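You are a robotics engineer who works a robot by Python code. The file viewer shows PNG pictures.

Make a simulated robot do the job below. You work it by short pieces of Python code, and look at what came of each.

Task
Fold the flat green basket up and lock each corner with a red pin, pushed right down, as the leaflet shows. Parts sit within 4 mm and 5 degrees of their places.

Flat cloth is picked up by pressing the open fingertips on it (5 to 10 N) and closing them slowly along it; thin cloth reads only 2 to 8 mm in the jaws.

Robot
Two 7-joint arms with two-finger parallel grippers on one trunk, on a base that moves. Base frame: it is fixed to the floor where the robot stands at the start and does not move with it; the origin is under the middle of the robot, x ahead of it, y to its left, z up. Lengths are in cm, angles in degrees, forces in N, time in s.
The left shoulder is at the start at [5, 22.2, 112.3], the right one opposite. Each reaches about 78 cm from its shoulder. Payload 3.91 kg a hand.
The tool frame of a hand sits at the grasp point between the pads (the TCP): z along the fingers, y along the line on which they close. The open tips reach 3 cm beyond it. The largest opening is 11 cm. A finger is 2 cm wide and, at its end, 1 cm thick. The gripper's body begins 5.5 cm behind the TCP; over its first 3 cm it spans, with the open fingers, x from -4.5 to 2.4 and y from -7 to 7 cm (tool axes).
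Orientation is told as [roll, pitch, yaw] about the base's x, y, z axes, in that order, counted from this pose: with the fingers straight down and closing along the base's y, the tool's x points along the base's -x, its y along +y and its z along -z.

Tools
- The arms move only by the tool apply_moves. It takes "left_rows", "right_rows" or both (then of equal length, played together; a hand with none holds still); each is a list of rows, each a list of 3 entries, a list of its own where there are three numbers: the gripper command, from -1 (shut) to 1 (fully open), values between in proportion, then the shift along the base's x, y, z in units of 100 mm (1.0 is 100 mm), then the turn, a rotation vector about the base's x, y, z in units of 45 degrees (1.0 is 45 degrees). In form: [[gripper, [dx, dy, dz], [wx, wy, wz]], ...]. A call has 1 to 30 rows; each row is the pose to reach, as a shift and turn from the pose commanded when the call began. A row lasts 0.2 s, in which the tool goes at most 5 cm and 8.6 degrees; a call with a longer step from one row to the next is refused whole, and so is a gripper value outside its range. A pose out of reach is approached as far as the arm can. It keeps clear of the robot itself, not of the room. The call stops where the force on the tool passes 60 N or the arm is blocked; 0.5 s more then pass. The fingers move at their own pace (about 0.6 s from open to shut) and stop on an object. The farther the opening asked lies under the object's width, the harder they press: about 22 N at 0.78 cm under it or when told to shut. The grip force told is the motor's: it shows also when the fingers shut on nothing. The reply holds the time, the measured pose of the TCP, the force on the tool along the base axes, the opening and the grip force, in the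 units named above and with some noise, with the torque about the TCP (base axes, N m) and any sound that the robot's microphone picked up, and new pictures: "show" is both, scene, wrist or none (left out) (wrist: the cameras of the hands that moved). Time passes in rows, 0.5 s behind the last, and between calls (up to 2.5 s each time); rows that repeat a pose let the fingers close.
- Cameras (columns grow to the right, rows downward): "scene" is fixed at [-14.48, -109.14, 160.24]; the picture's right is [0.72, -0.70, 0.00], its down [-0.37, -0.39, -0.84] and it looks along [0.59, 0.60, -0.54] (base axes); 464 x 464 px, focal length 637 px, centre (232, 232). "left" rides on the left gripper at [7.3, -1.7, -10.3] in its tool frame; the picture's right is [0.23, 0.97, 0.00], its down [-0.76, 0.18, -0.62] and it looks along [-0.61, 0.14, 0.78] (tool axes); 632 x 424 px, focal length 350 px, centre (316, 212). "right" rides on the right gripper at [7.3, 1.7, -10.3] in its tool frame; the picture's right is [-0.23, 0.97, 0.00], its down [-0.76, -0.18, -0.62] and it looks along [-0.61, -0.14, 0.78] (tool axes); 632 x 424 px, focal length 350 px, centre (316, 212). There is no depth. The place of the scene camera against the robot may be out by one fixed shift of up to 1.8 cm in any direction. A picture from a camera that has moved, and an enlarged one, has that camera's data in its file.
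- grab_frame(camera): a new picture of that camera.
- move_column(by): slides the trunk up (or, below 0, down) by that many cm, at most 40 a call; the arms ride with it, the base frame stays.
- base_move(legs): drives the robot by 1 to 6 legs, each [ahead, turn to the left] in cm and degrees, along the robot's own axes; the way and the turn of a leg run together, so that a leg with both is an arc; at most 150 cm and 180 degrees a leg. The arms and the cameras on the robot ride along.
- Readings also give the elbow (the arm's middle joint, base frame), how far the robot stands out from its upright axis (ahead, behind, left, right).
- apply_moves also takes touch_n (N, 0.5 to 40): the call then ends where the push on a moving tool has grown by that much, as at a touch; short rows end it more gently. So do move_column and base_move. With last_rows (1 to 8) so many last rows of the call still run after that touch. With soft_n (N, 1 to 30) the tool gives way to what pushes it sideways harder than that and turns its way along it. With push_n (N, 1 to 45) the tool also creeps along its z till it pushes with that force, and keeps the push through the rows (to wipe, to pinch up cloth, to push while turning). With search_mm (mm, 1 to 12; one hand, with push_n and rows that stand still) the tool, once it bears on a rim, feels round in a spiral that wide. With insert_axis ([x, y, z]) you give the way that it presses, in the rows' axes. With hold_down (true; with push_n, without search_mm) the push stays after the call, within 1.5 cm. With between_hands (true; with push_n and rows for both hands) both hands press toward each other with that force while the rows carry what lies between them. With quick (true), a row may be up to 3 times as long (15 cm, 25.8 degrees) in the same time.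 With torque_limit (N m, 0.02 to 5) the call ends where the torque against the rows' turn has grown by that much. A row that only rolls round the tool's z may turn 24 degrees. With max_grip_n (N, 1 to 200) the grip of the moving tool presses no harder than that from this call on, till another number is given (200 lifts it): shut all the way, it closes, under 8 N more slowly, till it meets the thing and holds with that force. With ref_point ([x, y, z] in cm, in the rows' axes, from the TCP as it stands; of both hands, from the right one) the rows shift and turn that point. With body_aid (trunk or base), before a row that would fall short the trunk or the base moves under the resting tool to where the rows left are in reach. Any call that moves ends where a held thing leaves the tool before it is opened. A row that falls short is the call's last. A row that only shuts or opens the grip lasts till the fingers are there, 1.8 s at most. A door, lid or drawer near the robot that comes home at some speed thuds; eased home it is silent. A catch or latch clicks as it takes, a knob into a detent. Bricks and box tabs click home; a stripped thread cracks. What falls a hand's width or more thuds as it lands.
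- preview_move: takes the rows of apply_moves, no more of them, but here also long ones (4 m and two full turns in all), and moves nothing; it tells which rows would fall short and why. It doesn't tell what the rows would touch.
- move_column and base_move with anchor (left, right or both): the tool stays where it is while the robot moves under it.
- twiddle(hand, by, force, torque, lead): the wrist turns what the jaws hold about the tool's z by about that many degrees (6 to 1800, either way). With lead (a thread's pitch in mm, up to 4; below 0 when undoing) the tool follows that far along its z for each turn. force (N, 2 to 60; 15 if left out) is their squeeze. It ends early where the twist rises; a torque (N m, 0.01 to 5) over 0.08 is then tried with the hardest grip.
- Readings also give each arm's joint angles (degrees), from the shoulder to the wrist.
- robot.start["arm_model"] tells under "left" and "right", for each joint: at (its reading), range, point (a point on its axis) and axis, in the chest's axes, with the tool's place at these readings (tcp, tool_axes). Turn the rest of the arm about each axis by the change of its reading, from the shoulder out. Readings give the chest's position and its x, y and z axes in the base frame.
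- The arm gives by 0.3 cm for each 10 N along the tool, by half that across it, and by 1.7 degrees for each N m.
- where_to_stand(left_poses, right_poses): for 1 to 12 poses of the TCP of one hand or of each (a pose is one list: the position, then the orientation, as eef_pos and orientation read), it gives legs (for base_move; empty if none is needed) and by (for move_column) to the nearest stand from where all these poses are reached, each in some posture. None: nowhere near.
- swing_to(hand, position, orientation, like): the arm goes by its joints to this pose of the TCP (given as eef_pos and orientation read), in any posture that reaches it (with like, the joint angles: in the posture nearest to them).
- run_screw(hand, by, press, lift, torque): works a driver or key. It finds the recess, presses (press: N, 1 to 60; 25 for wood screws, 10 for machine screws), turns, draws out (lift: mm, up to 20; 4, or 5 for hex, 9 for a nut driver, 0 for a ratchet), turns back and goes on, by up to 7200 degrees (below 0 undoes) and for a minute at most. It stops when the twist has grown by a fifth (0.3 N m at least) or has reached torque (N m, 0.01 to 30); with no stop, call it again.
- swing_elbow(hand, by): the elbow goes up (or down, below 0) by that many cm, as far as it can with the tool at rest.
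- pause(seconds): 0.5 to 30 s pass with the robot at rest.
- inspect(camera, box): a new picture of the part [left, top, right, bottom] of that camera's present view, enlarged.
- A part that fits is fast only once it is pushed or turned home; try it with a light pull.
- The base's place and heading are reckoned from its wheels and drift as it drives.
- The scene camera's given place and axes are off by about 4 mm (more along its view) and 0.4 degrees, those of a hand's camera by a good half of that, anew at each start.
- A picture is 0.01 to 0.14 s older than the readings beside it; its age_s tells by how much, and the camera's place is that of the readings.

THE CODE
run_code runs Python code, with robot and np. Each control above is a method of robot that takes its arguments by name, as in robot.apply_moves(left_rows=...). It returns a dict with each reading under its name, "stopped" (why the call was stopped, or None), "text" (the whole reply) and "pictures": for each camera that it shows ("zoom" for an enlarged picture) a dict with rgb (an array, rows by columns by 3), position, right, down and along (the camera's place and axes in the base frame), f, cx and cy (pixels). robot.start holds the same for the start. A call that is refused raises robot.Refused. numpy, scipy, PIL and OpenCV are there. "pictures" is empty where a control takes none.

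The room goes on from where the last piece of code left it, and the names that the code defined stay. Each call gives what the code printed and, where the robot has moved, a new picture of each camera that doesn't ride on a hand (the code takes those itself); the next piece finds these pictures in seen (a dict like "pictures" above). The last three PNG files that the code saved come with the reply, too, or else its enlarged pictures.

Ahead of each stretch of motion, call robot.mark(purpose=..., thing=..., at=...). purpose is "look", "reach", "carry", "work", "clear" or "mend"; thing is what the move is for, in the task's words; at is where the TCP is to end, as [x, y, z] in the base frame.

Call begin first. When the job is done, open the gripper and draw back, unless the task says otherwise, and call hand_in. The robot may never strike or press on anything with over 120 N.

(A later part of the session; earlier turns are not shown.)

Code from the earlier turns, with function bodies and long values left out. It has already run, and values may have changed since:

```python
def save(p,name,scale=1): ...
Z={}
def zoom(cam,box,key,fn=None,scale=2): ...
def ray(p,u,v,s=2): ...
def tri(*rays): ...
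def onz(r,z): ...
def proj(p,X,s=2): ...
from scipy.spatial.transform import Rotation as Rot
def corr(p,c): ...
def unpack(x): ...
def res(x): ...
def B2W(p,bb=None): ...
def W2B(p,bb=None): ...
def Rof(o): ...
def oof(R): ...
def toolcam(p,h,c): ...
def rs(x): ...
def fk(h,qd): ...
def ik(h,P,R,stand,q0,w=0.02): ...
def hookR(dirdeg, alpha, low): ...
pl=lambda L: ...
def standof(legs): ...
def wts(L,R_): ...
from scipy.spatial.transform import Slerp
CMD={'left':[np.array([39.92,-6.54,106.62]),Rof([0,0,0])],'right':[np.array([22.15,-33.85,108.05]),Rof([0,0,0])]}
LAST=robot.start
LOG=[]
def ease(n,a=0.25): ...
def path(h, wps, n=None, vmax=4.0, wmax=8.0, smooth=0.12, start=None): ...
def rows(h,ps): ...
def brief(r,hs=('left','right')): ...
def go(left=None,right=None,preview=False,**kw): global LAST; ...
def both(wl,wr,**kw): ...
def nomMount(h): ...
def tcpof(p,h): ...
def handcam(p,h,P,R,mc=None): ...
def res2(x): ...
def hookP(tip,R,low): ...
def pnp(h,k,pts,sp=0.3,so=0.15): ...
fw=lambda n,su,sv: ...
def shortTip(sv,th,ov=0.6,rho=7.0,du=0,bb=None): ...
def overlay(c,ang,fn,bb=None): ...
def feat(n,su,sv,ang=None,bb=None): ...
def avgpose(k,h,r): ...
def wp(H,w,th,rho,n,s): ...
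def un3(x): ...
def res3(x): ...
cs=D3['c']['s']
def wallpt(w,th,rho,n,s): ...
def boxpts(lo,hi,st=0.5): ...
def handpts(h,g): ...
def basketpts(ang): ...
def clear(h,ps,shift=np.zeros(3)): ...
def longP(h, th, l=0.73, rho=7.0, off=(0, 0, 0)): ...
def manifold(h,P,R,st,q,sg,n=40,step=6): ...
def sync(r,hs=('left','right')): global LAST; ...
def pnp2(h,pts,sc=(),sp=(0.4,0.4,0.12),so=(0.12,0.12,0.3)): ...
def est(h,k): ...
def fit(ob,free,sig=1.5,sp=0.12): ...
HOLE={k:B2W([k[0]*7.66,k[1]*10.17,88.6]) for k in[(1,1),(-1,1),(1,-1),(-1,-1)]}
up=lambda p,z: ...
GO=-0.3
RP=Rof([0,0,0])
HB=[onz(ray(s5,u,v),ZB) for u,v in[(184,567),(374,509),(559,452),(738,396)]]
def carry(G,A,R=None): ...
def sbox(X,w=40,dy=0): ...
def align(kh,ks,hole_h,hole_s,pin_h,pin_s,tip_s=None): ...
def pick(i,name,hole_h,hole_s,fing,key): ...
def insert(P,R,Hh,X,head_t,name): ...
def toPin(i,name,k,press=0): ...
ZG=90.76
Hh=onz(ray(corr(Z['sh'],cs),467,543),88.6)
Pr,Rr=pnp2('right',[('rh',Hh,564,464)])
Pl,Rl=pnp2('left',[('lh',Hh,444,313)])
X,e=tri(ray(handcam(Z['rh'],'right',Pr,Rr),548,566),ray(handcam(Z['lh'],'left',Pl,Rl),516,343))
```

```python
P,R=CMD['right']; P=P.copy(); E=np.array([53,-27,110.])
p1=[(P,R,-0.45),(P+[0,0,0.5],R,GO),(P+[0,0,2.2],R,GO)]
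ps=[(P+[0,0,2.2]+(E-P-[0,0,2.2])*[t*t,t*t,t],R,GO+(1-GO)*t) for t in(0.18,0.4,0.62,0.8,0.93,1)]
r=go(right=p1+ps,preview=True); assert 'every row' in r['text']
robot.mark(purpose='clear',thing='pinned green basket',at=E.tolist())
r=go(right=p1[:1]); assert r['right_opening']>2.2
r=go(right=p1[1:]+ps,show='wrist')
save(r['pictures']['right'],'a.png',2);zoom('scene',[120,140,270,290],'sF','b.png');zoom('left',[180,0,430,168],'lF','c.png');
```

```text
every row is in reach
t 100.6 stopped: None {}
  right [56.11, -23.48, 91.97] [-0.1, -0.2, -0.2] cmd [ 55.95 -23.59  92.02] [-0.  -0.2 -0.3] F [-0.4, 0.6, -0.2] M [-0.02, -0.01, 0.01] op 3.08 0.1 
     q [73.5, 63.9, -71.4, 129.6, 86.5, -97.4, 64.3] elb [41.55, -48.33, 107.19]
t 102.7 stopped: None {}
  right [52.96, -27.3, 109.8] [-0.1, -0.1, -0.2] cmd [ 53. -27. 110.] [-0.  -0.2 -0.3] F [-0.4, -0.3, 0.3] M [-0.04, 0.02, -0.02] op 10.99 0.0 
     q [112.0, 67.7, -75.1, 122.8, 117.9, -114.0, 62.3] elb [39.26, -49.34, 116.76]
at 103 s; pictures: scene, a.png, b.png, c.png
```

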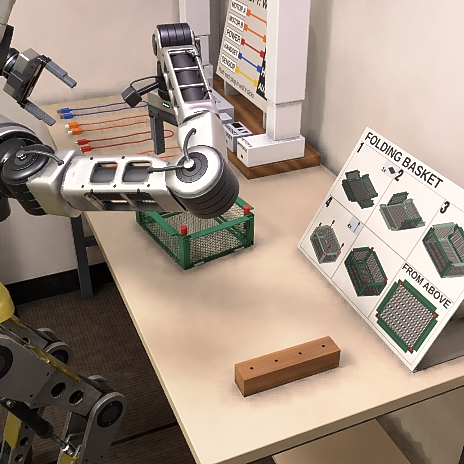

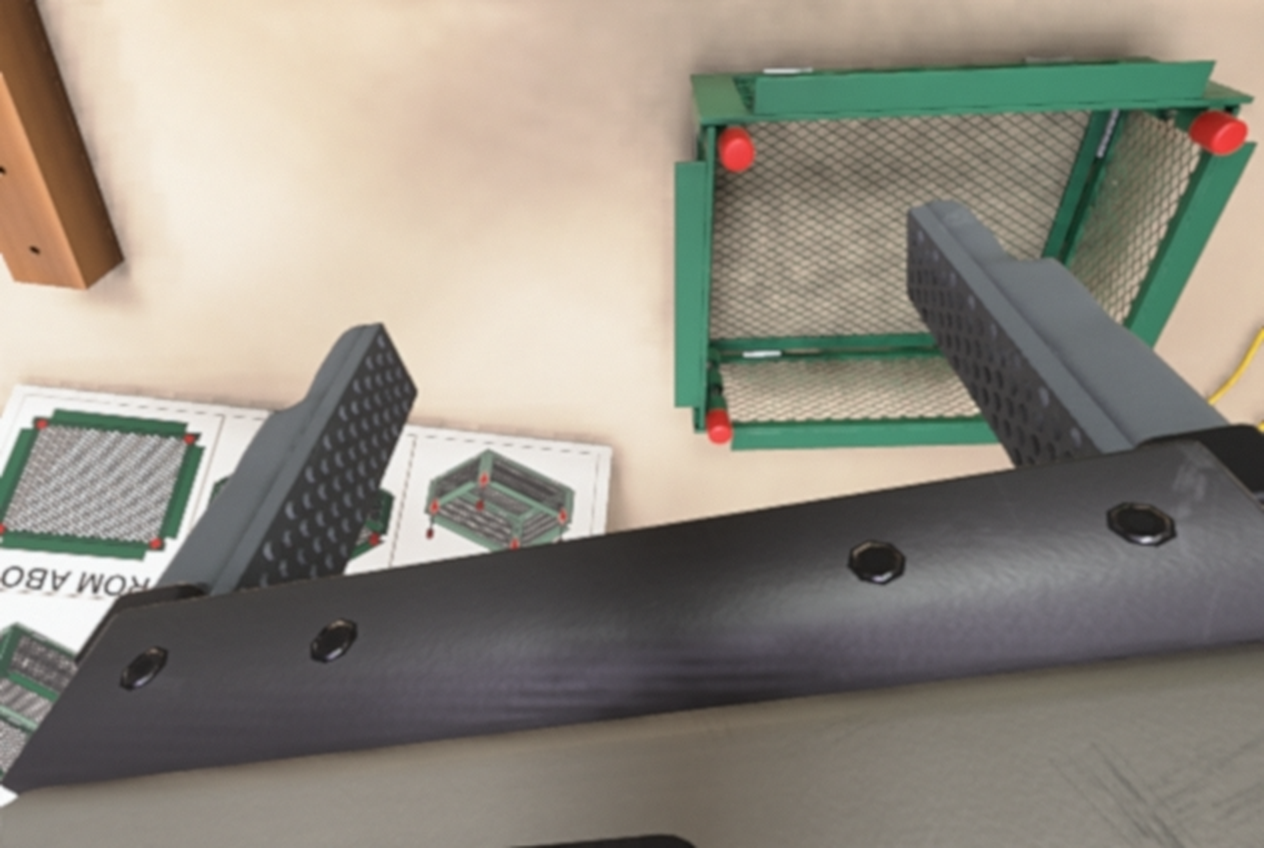

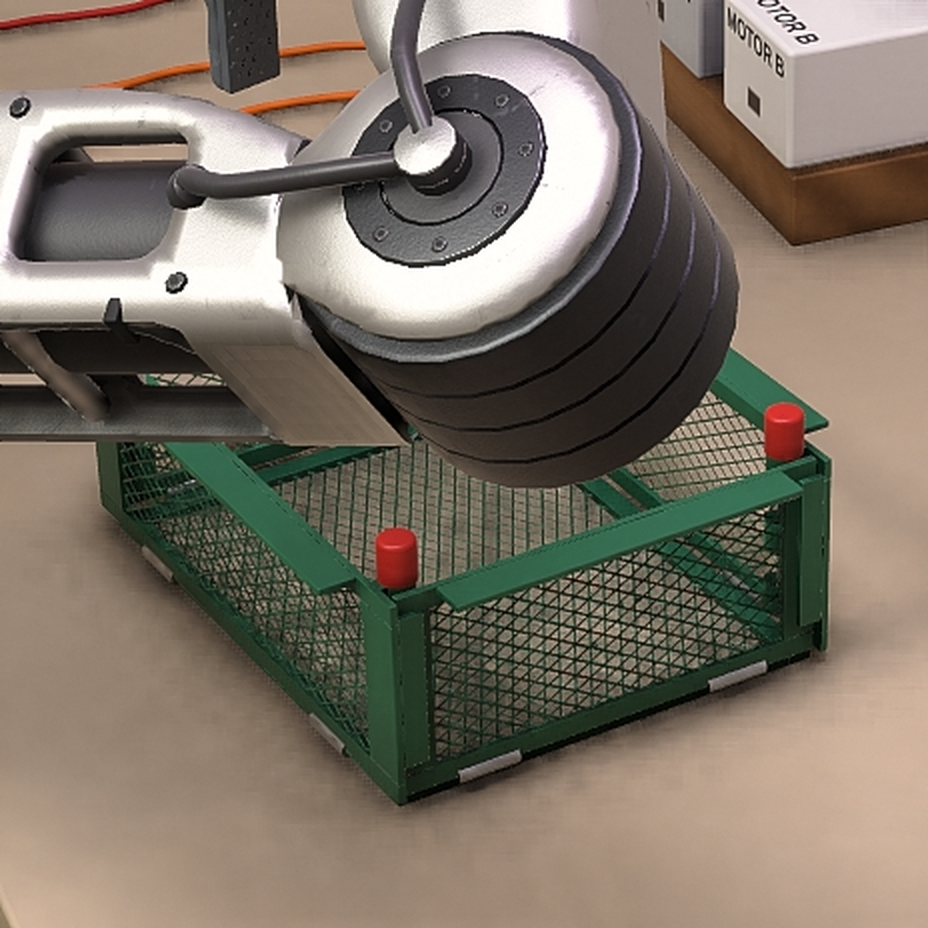

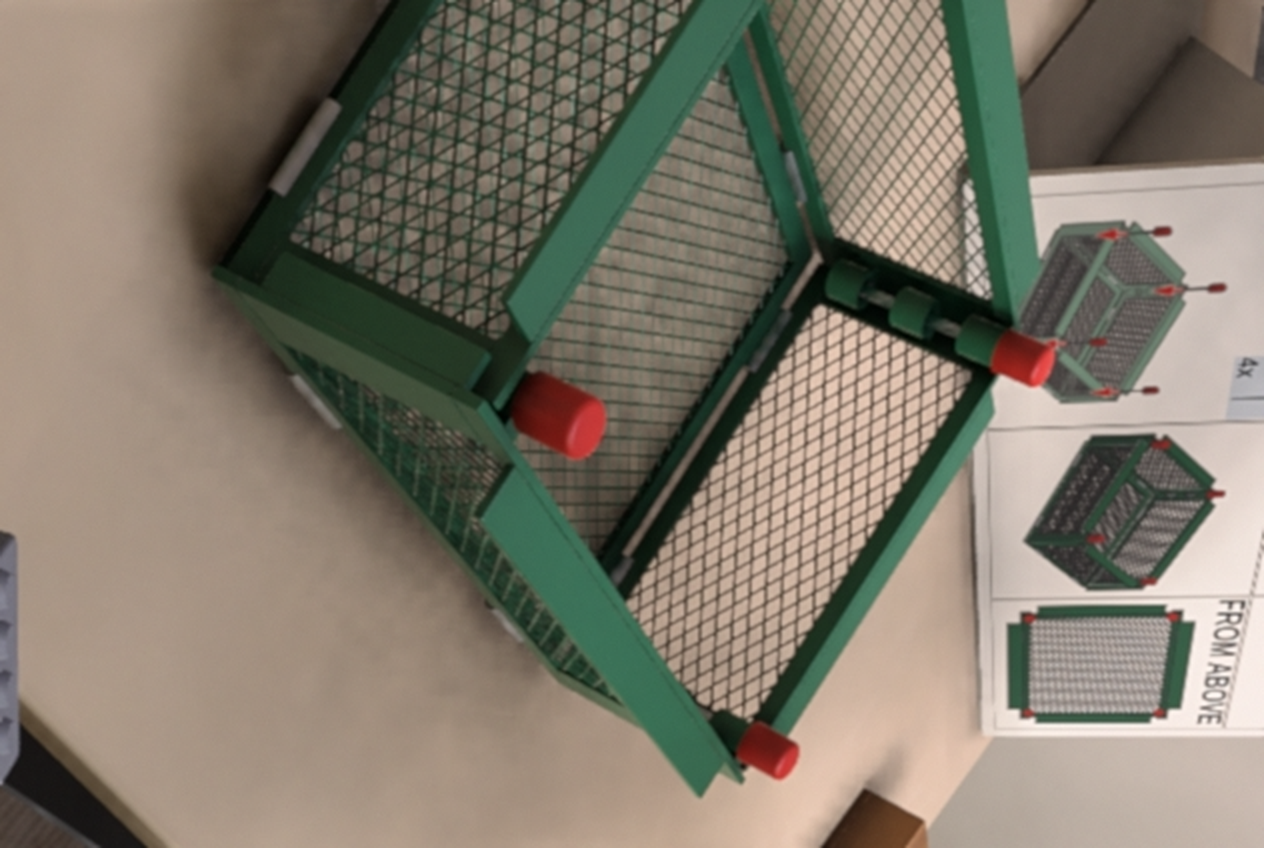

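```python
for n,k,H,uv in [('far left','sb',[74.61,-6.99],(488,188)),('near left','sb',[59.69,-3.89],(126,293)),('far right','sF',[70.76,-26.82],(785,413)),('near right','sF',[55.64,-23.79],(396,538))]:
    X,e=tri(ray(corr(Z[k],cs),*uv),(up(H,88.6),np.array([0,0,1.]))); print(n,'head top',round(X[2],2),'expected 90.2; side error',2*e[0])
print([l for r_,_ in LOG for l in r_['text'].split('\n') if any(w in l.lower() for w in('sound','thud','click','crack'))])
zoom('left',[290,120,400,194],'x','a.png');zoom('left',[225,45,335,119],'x','b.png');zoom('scene',[160,140,240,220],'x','c.png');
```

```text
far left head top 90.25 expected 90.2; side error 0.12
near left head top 90.13 expected 90.2; side error 0.06
far right head top 90.09 expected 90.2; side error 0.06
near right head top 90.22 expected 90.2; side error 0.02
[]
at 103 s; pictures: a.png, b.png, c.png
```

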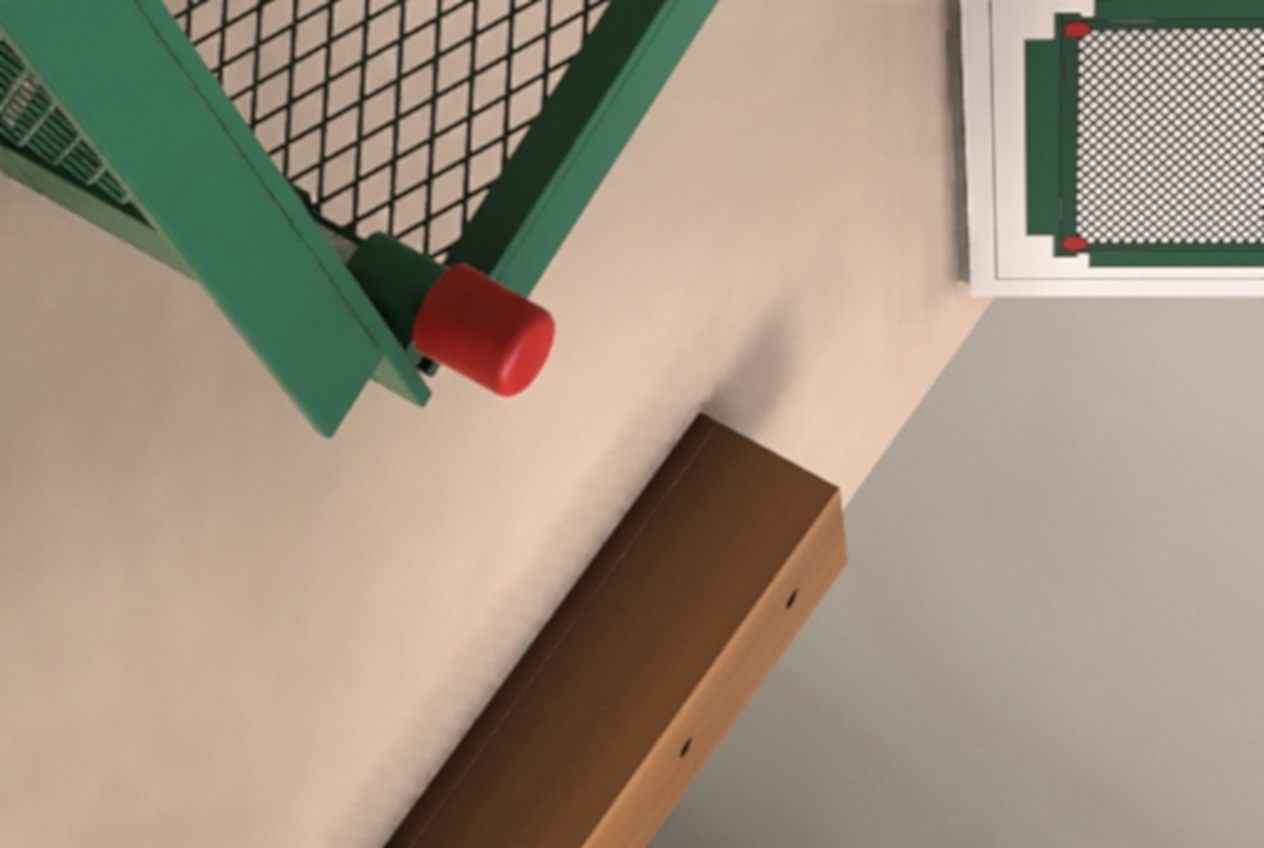

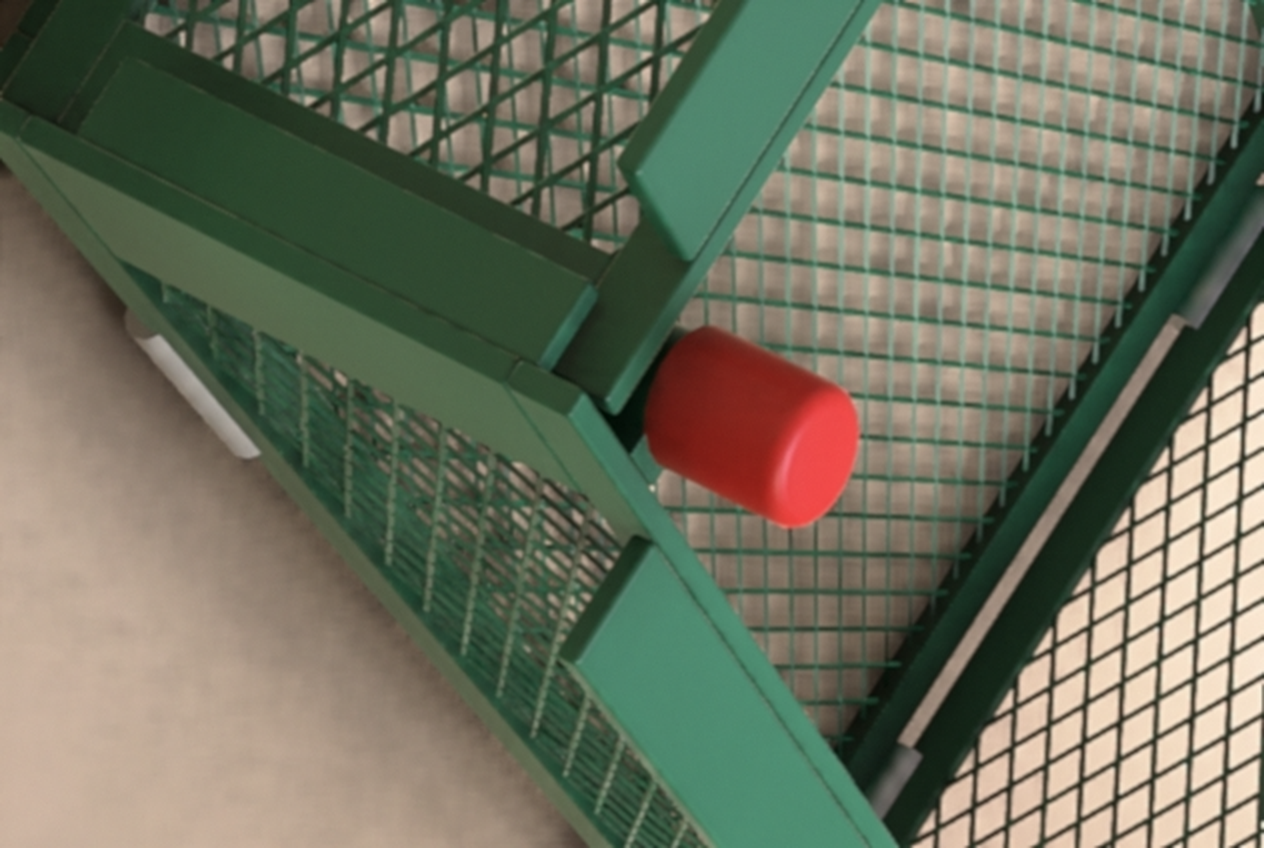

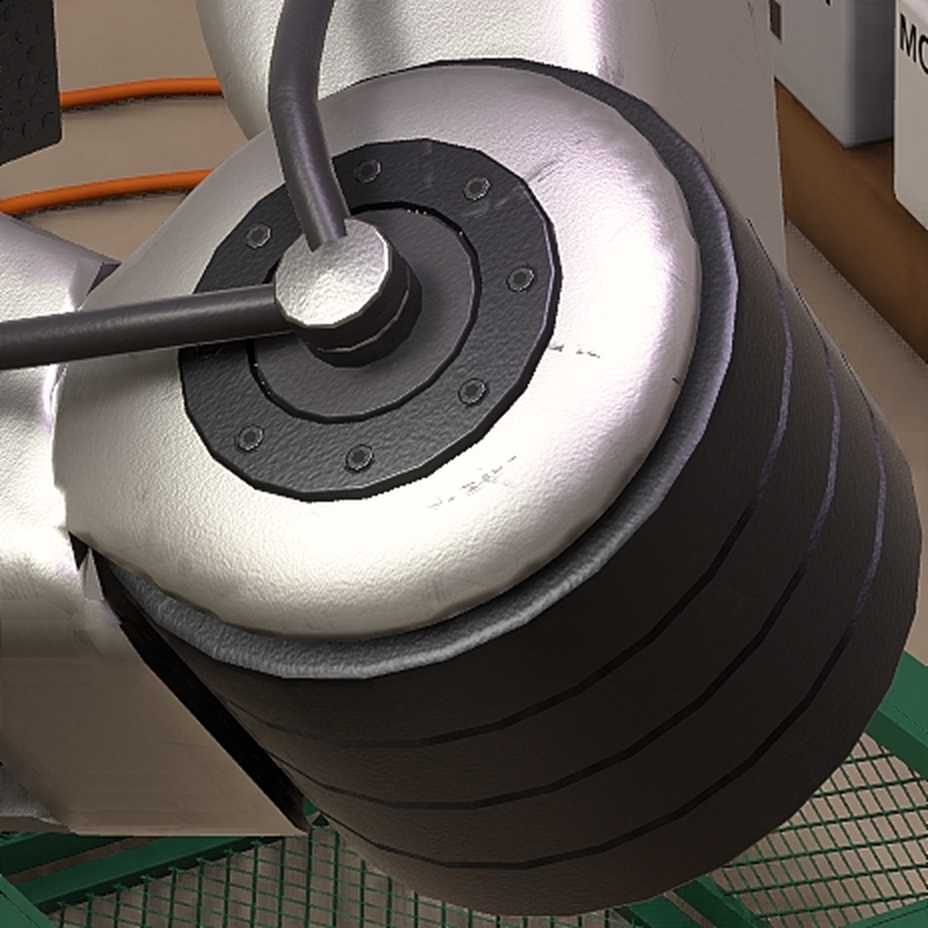

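Request:
hand_in()

```text
Handed in.
```

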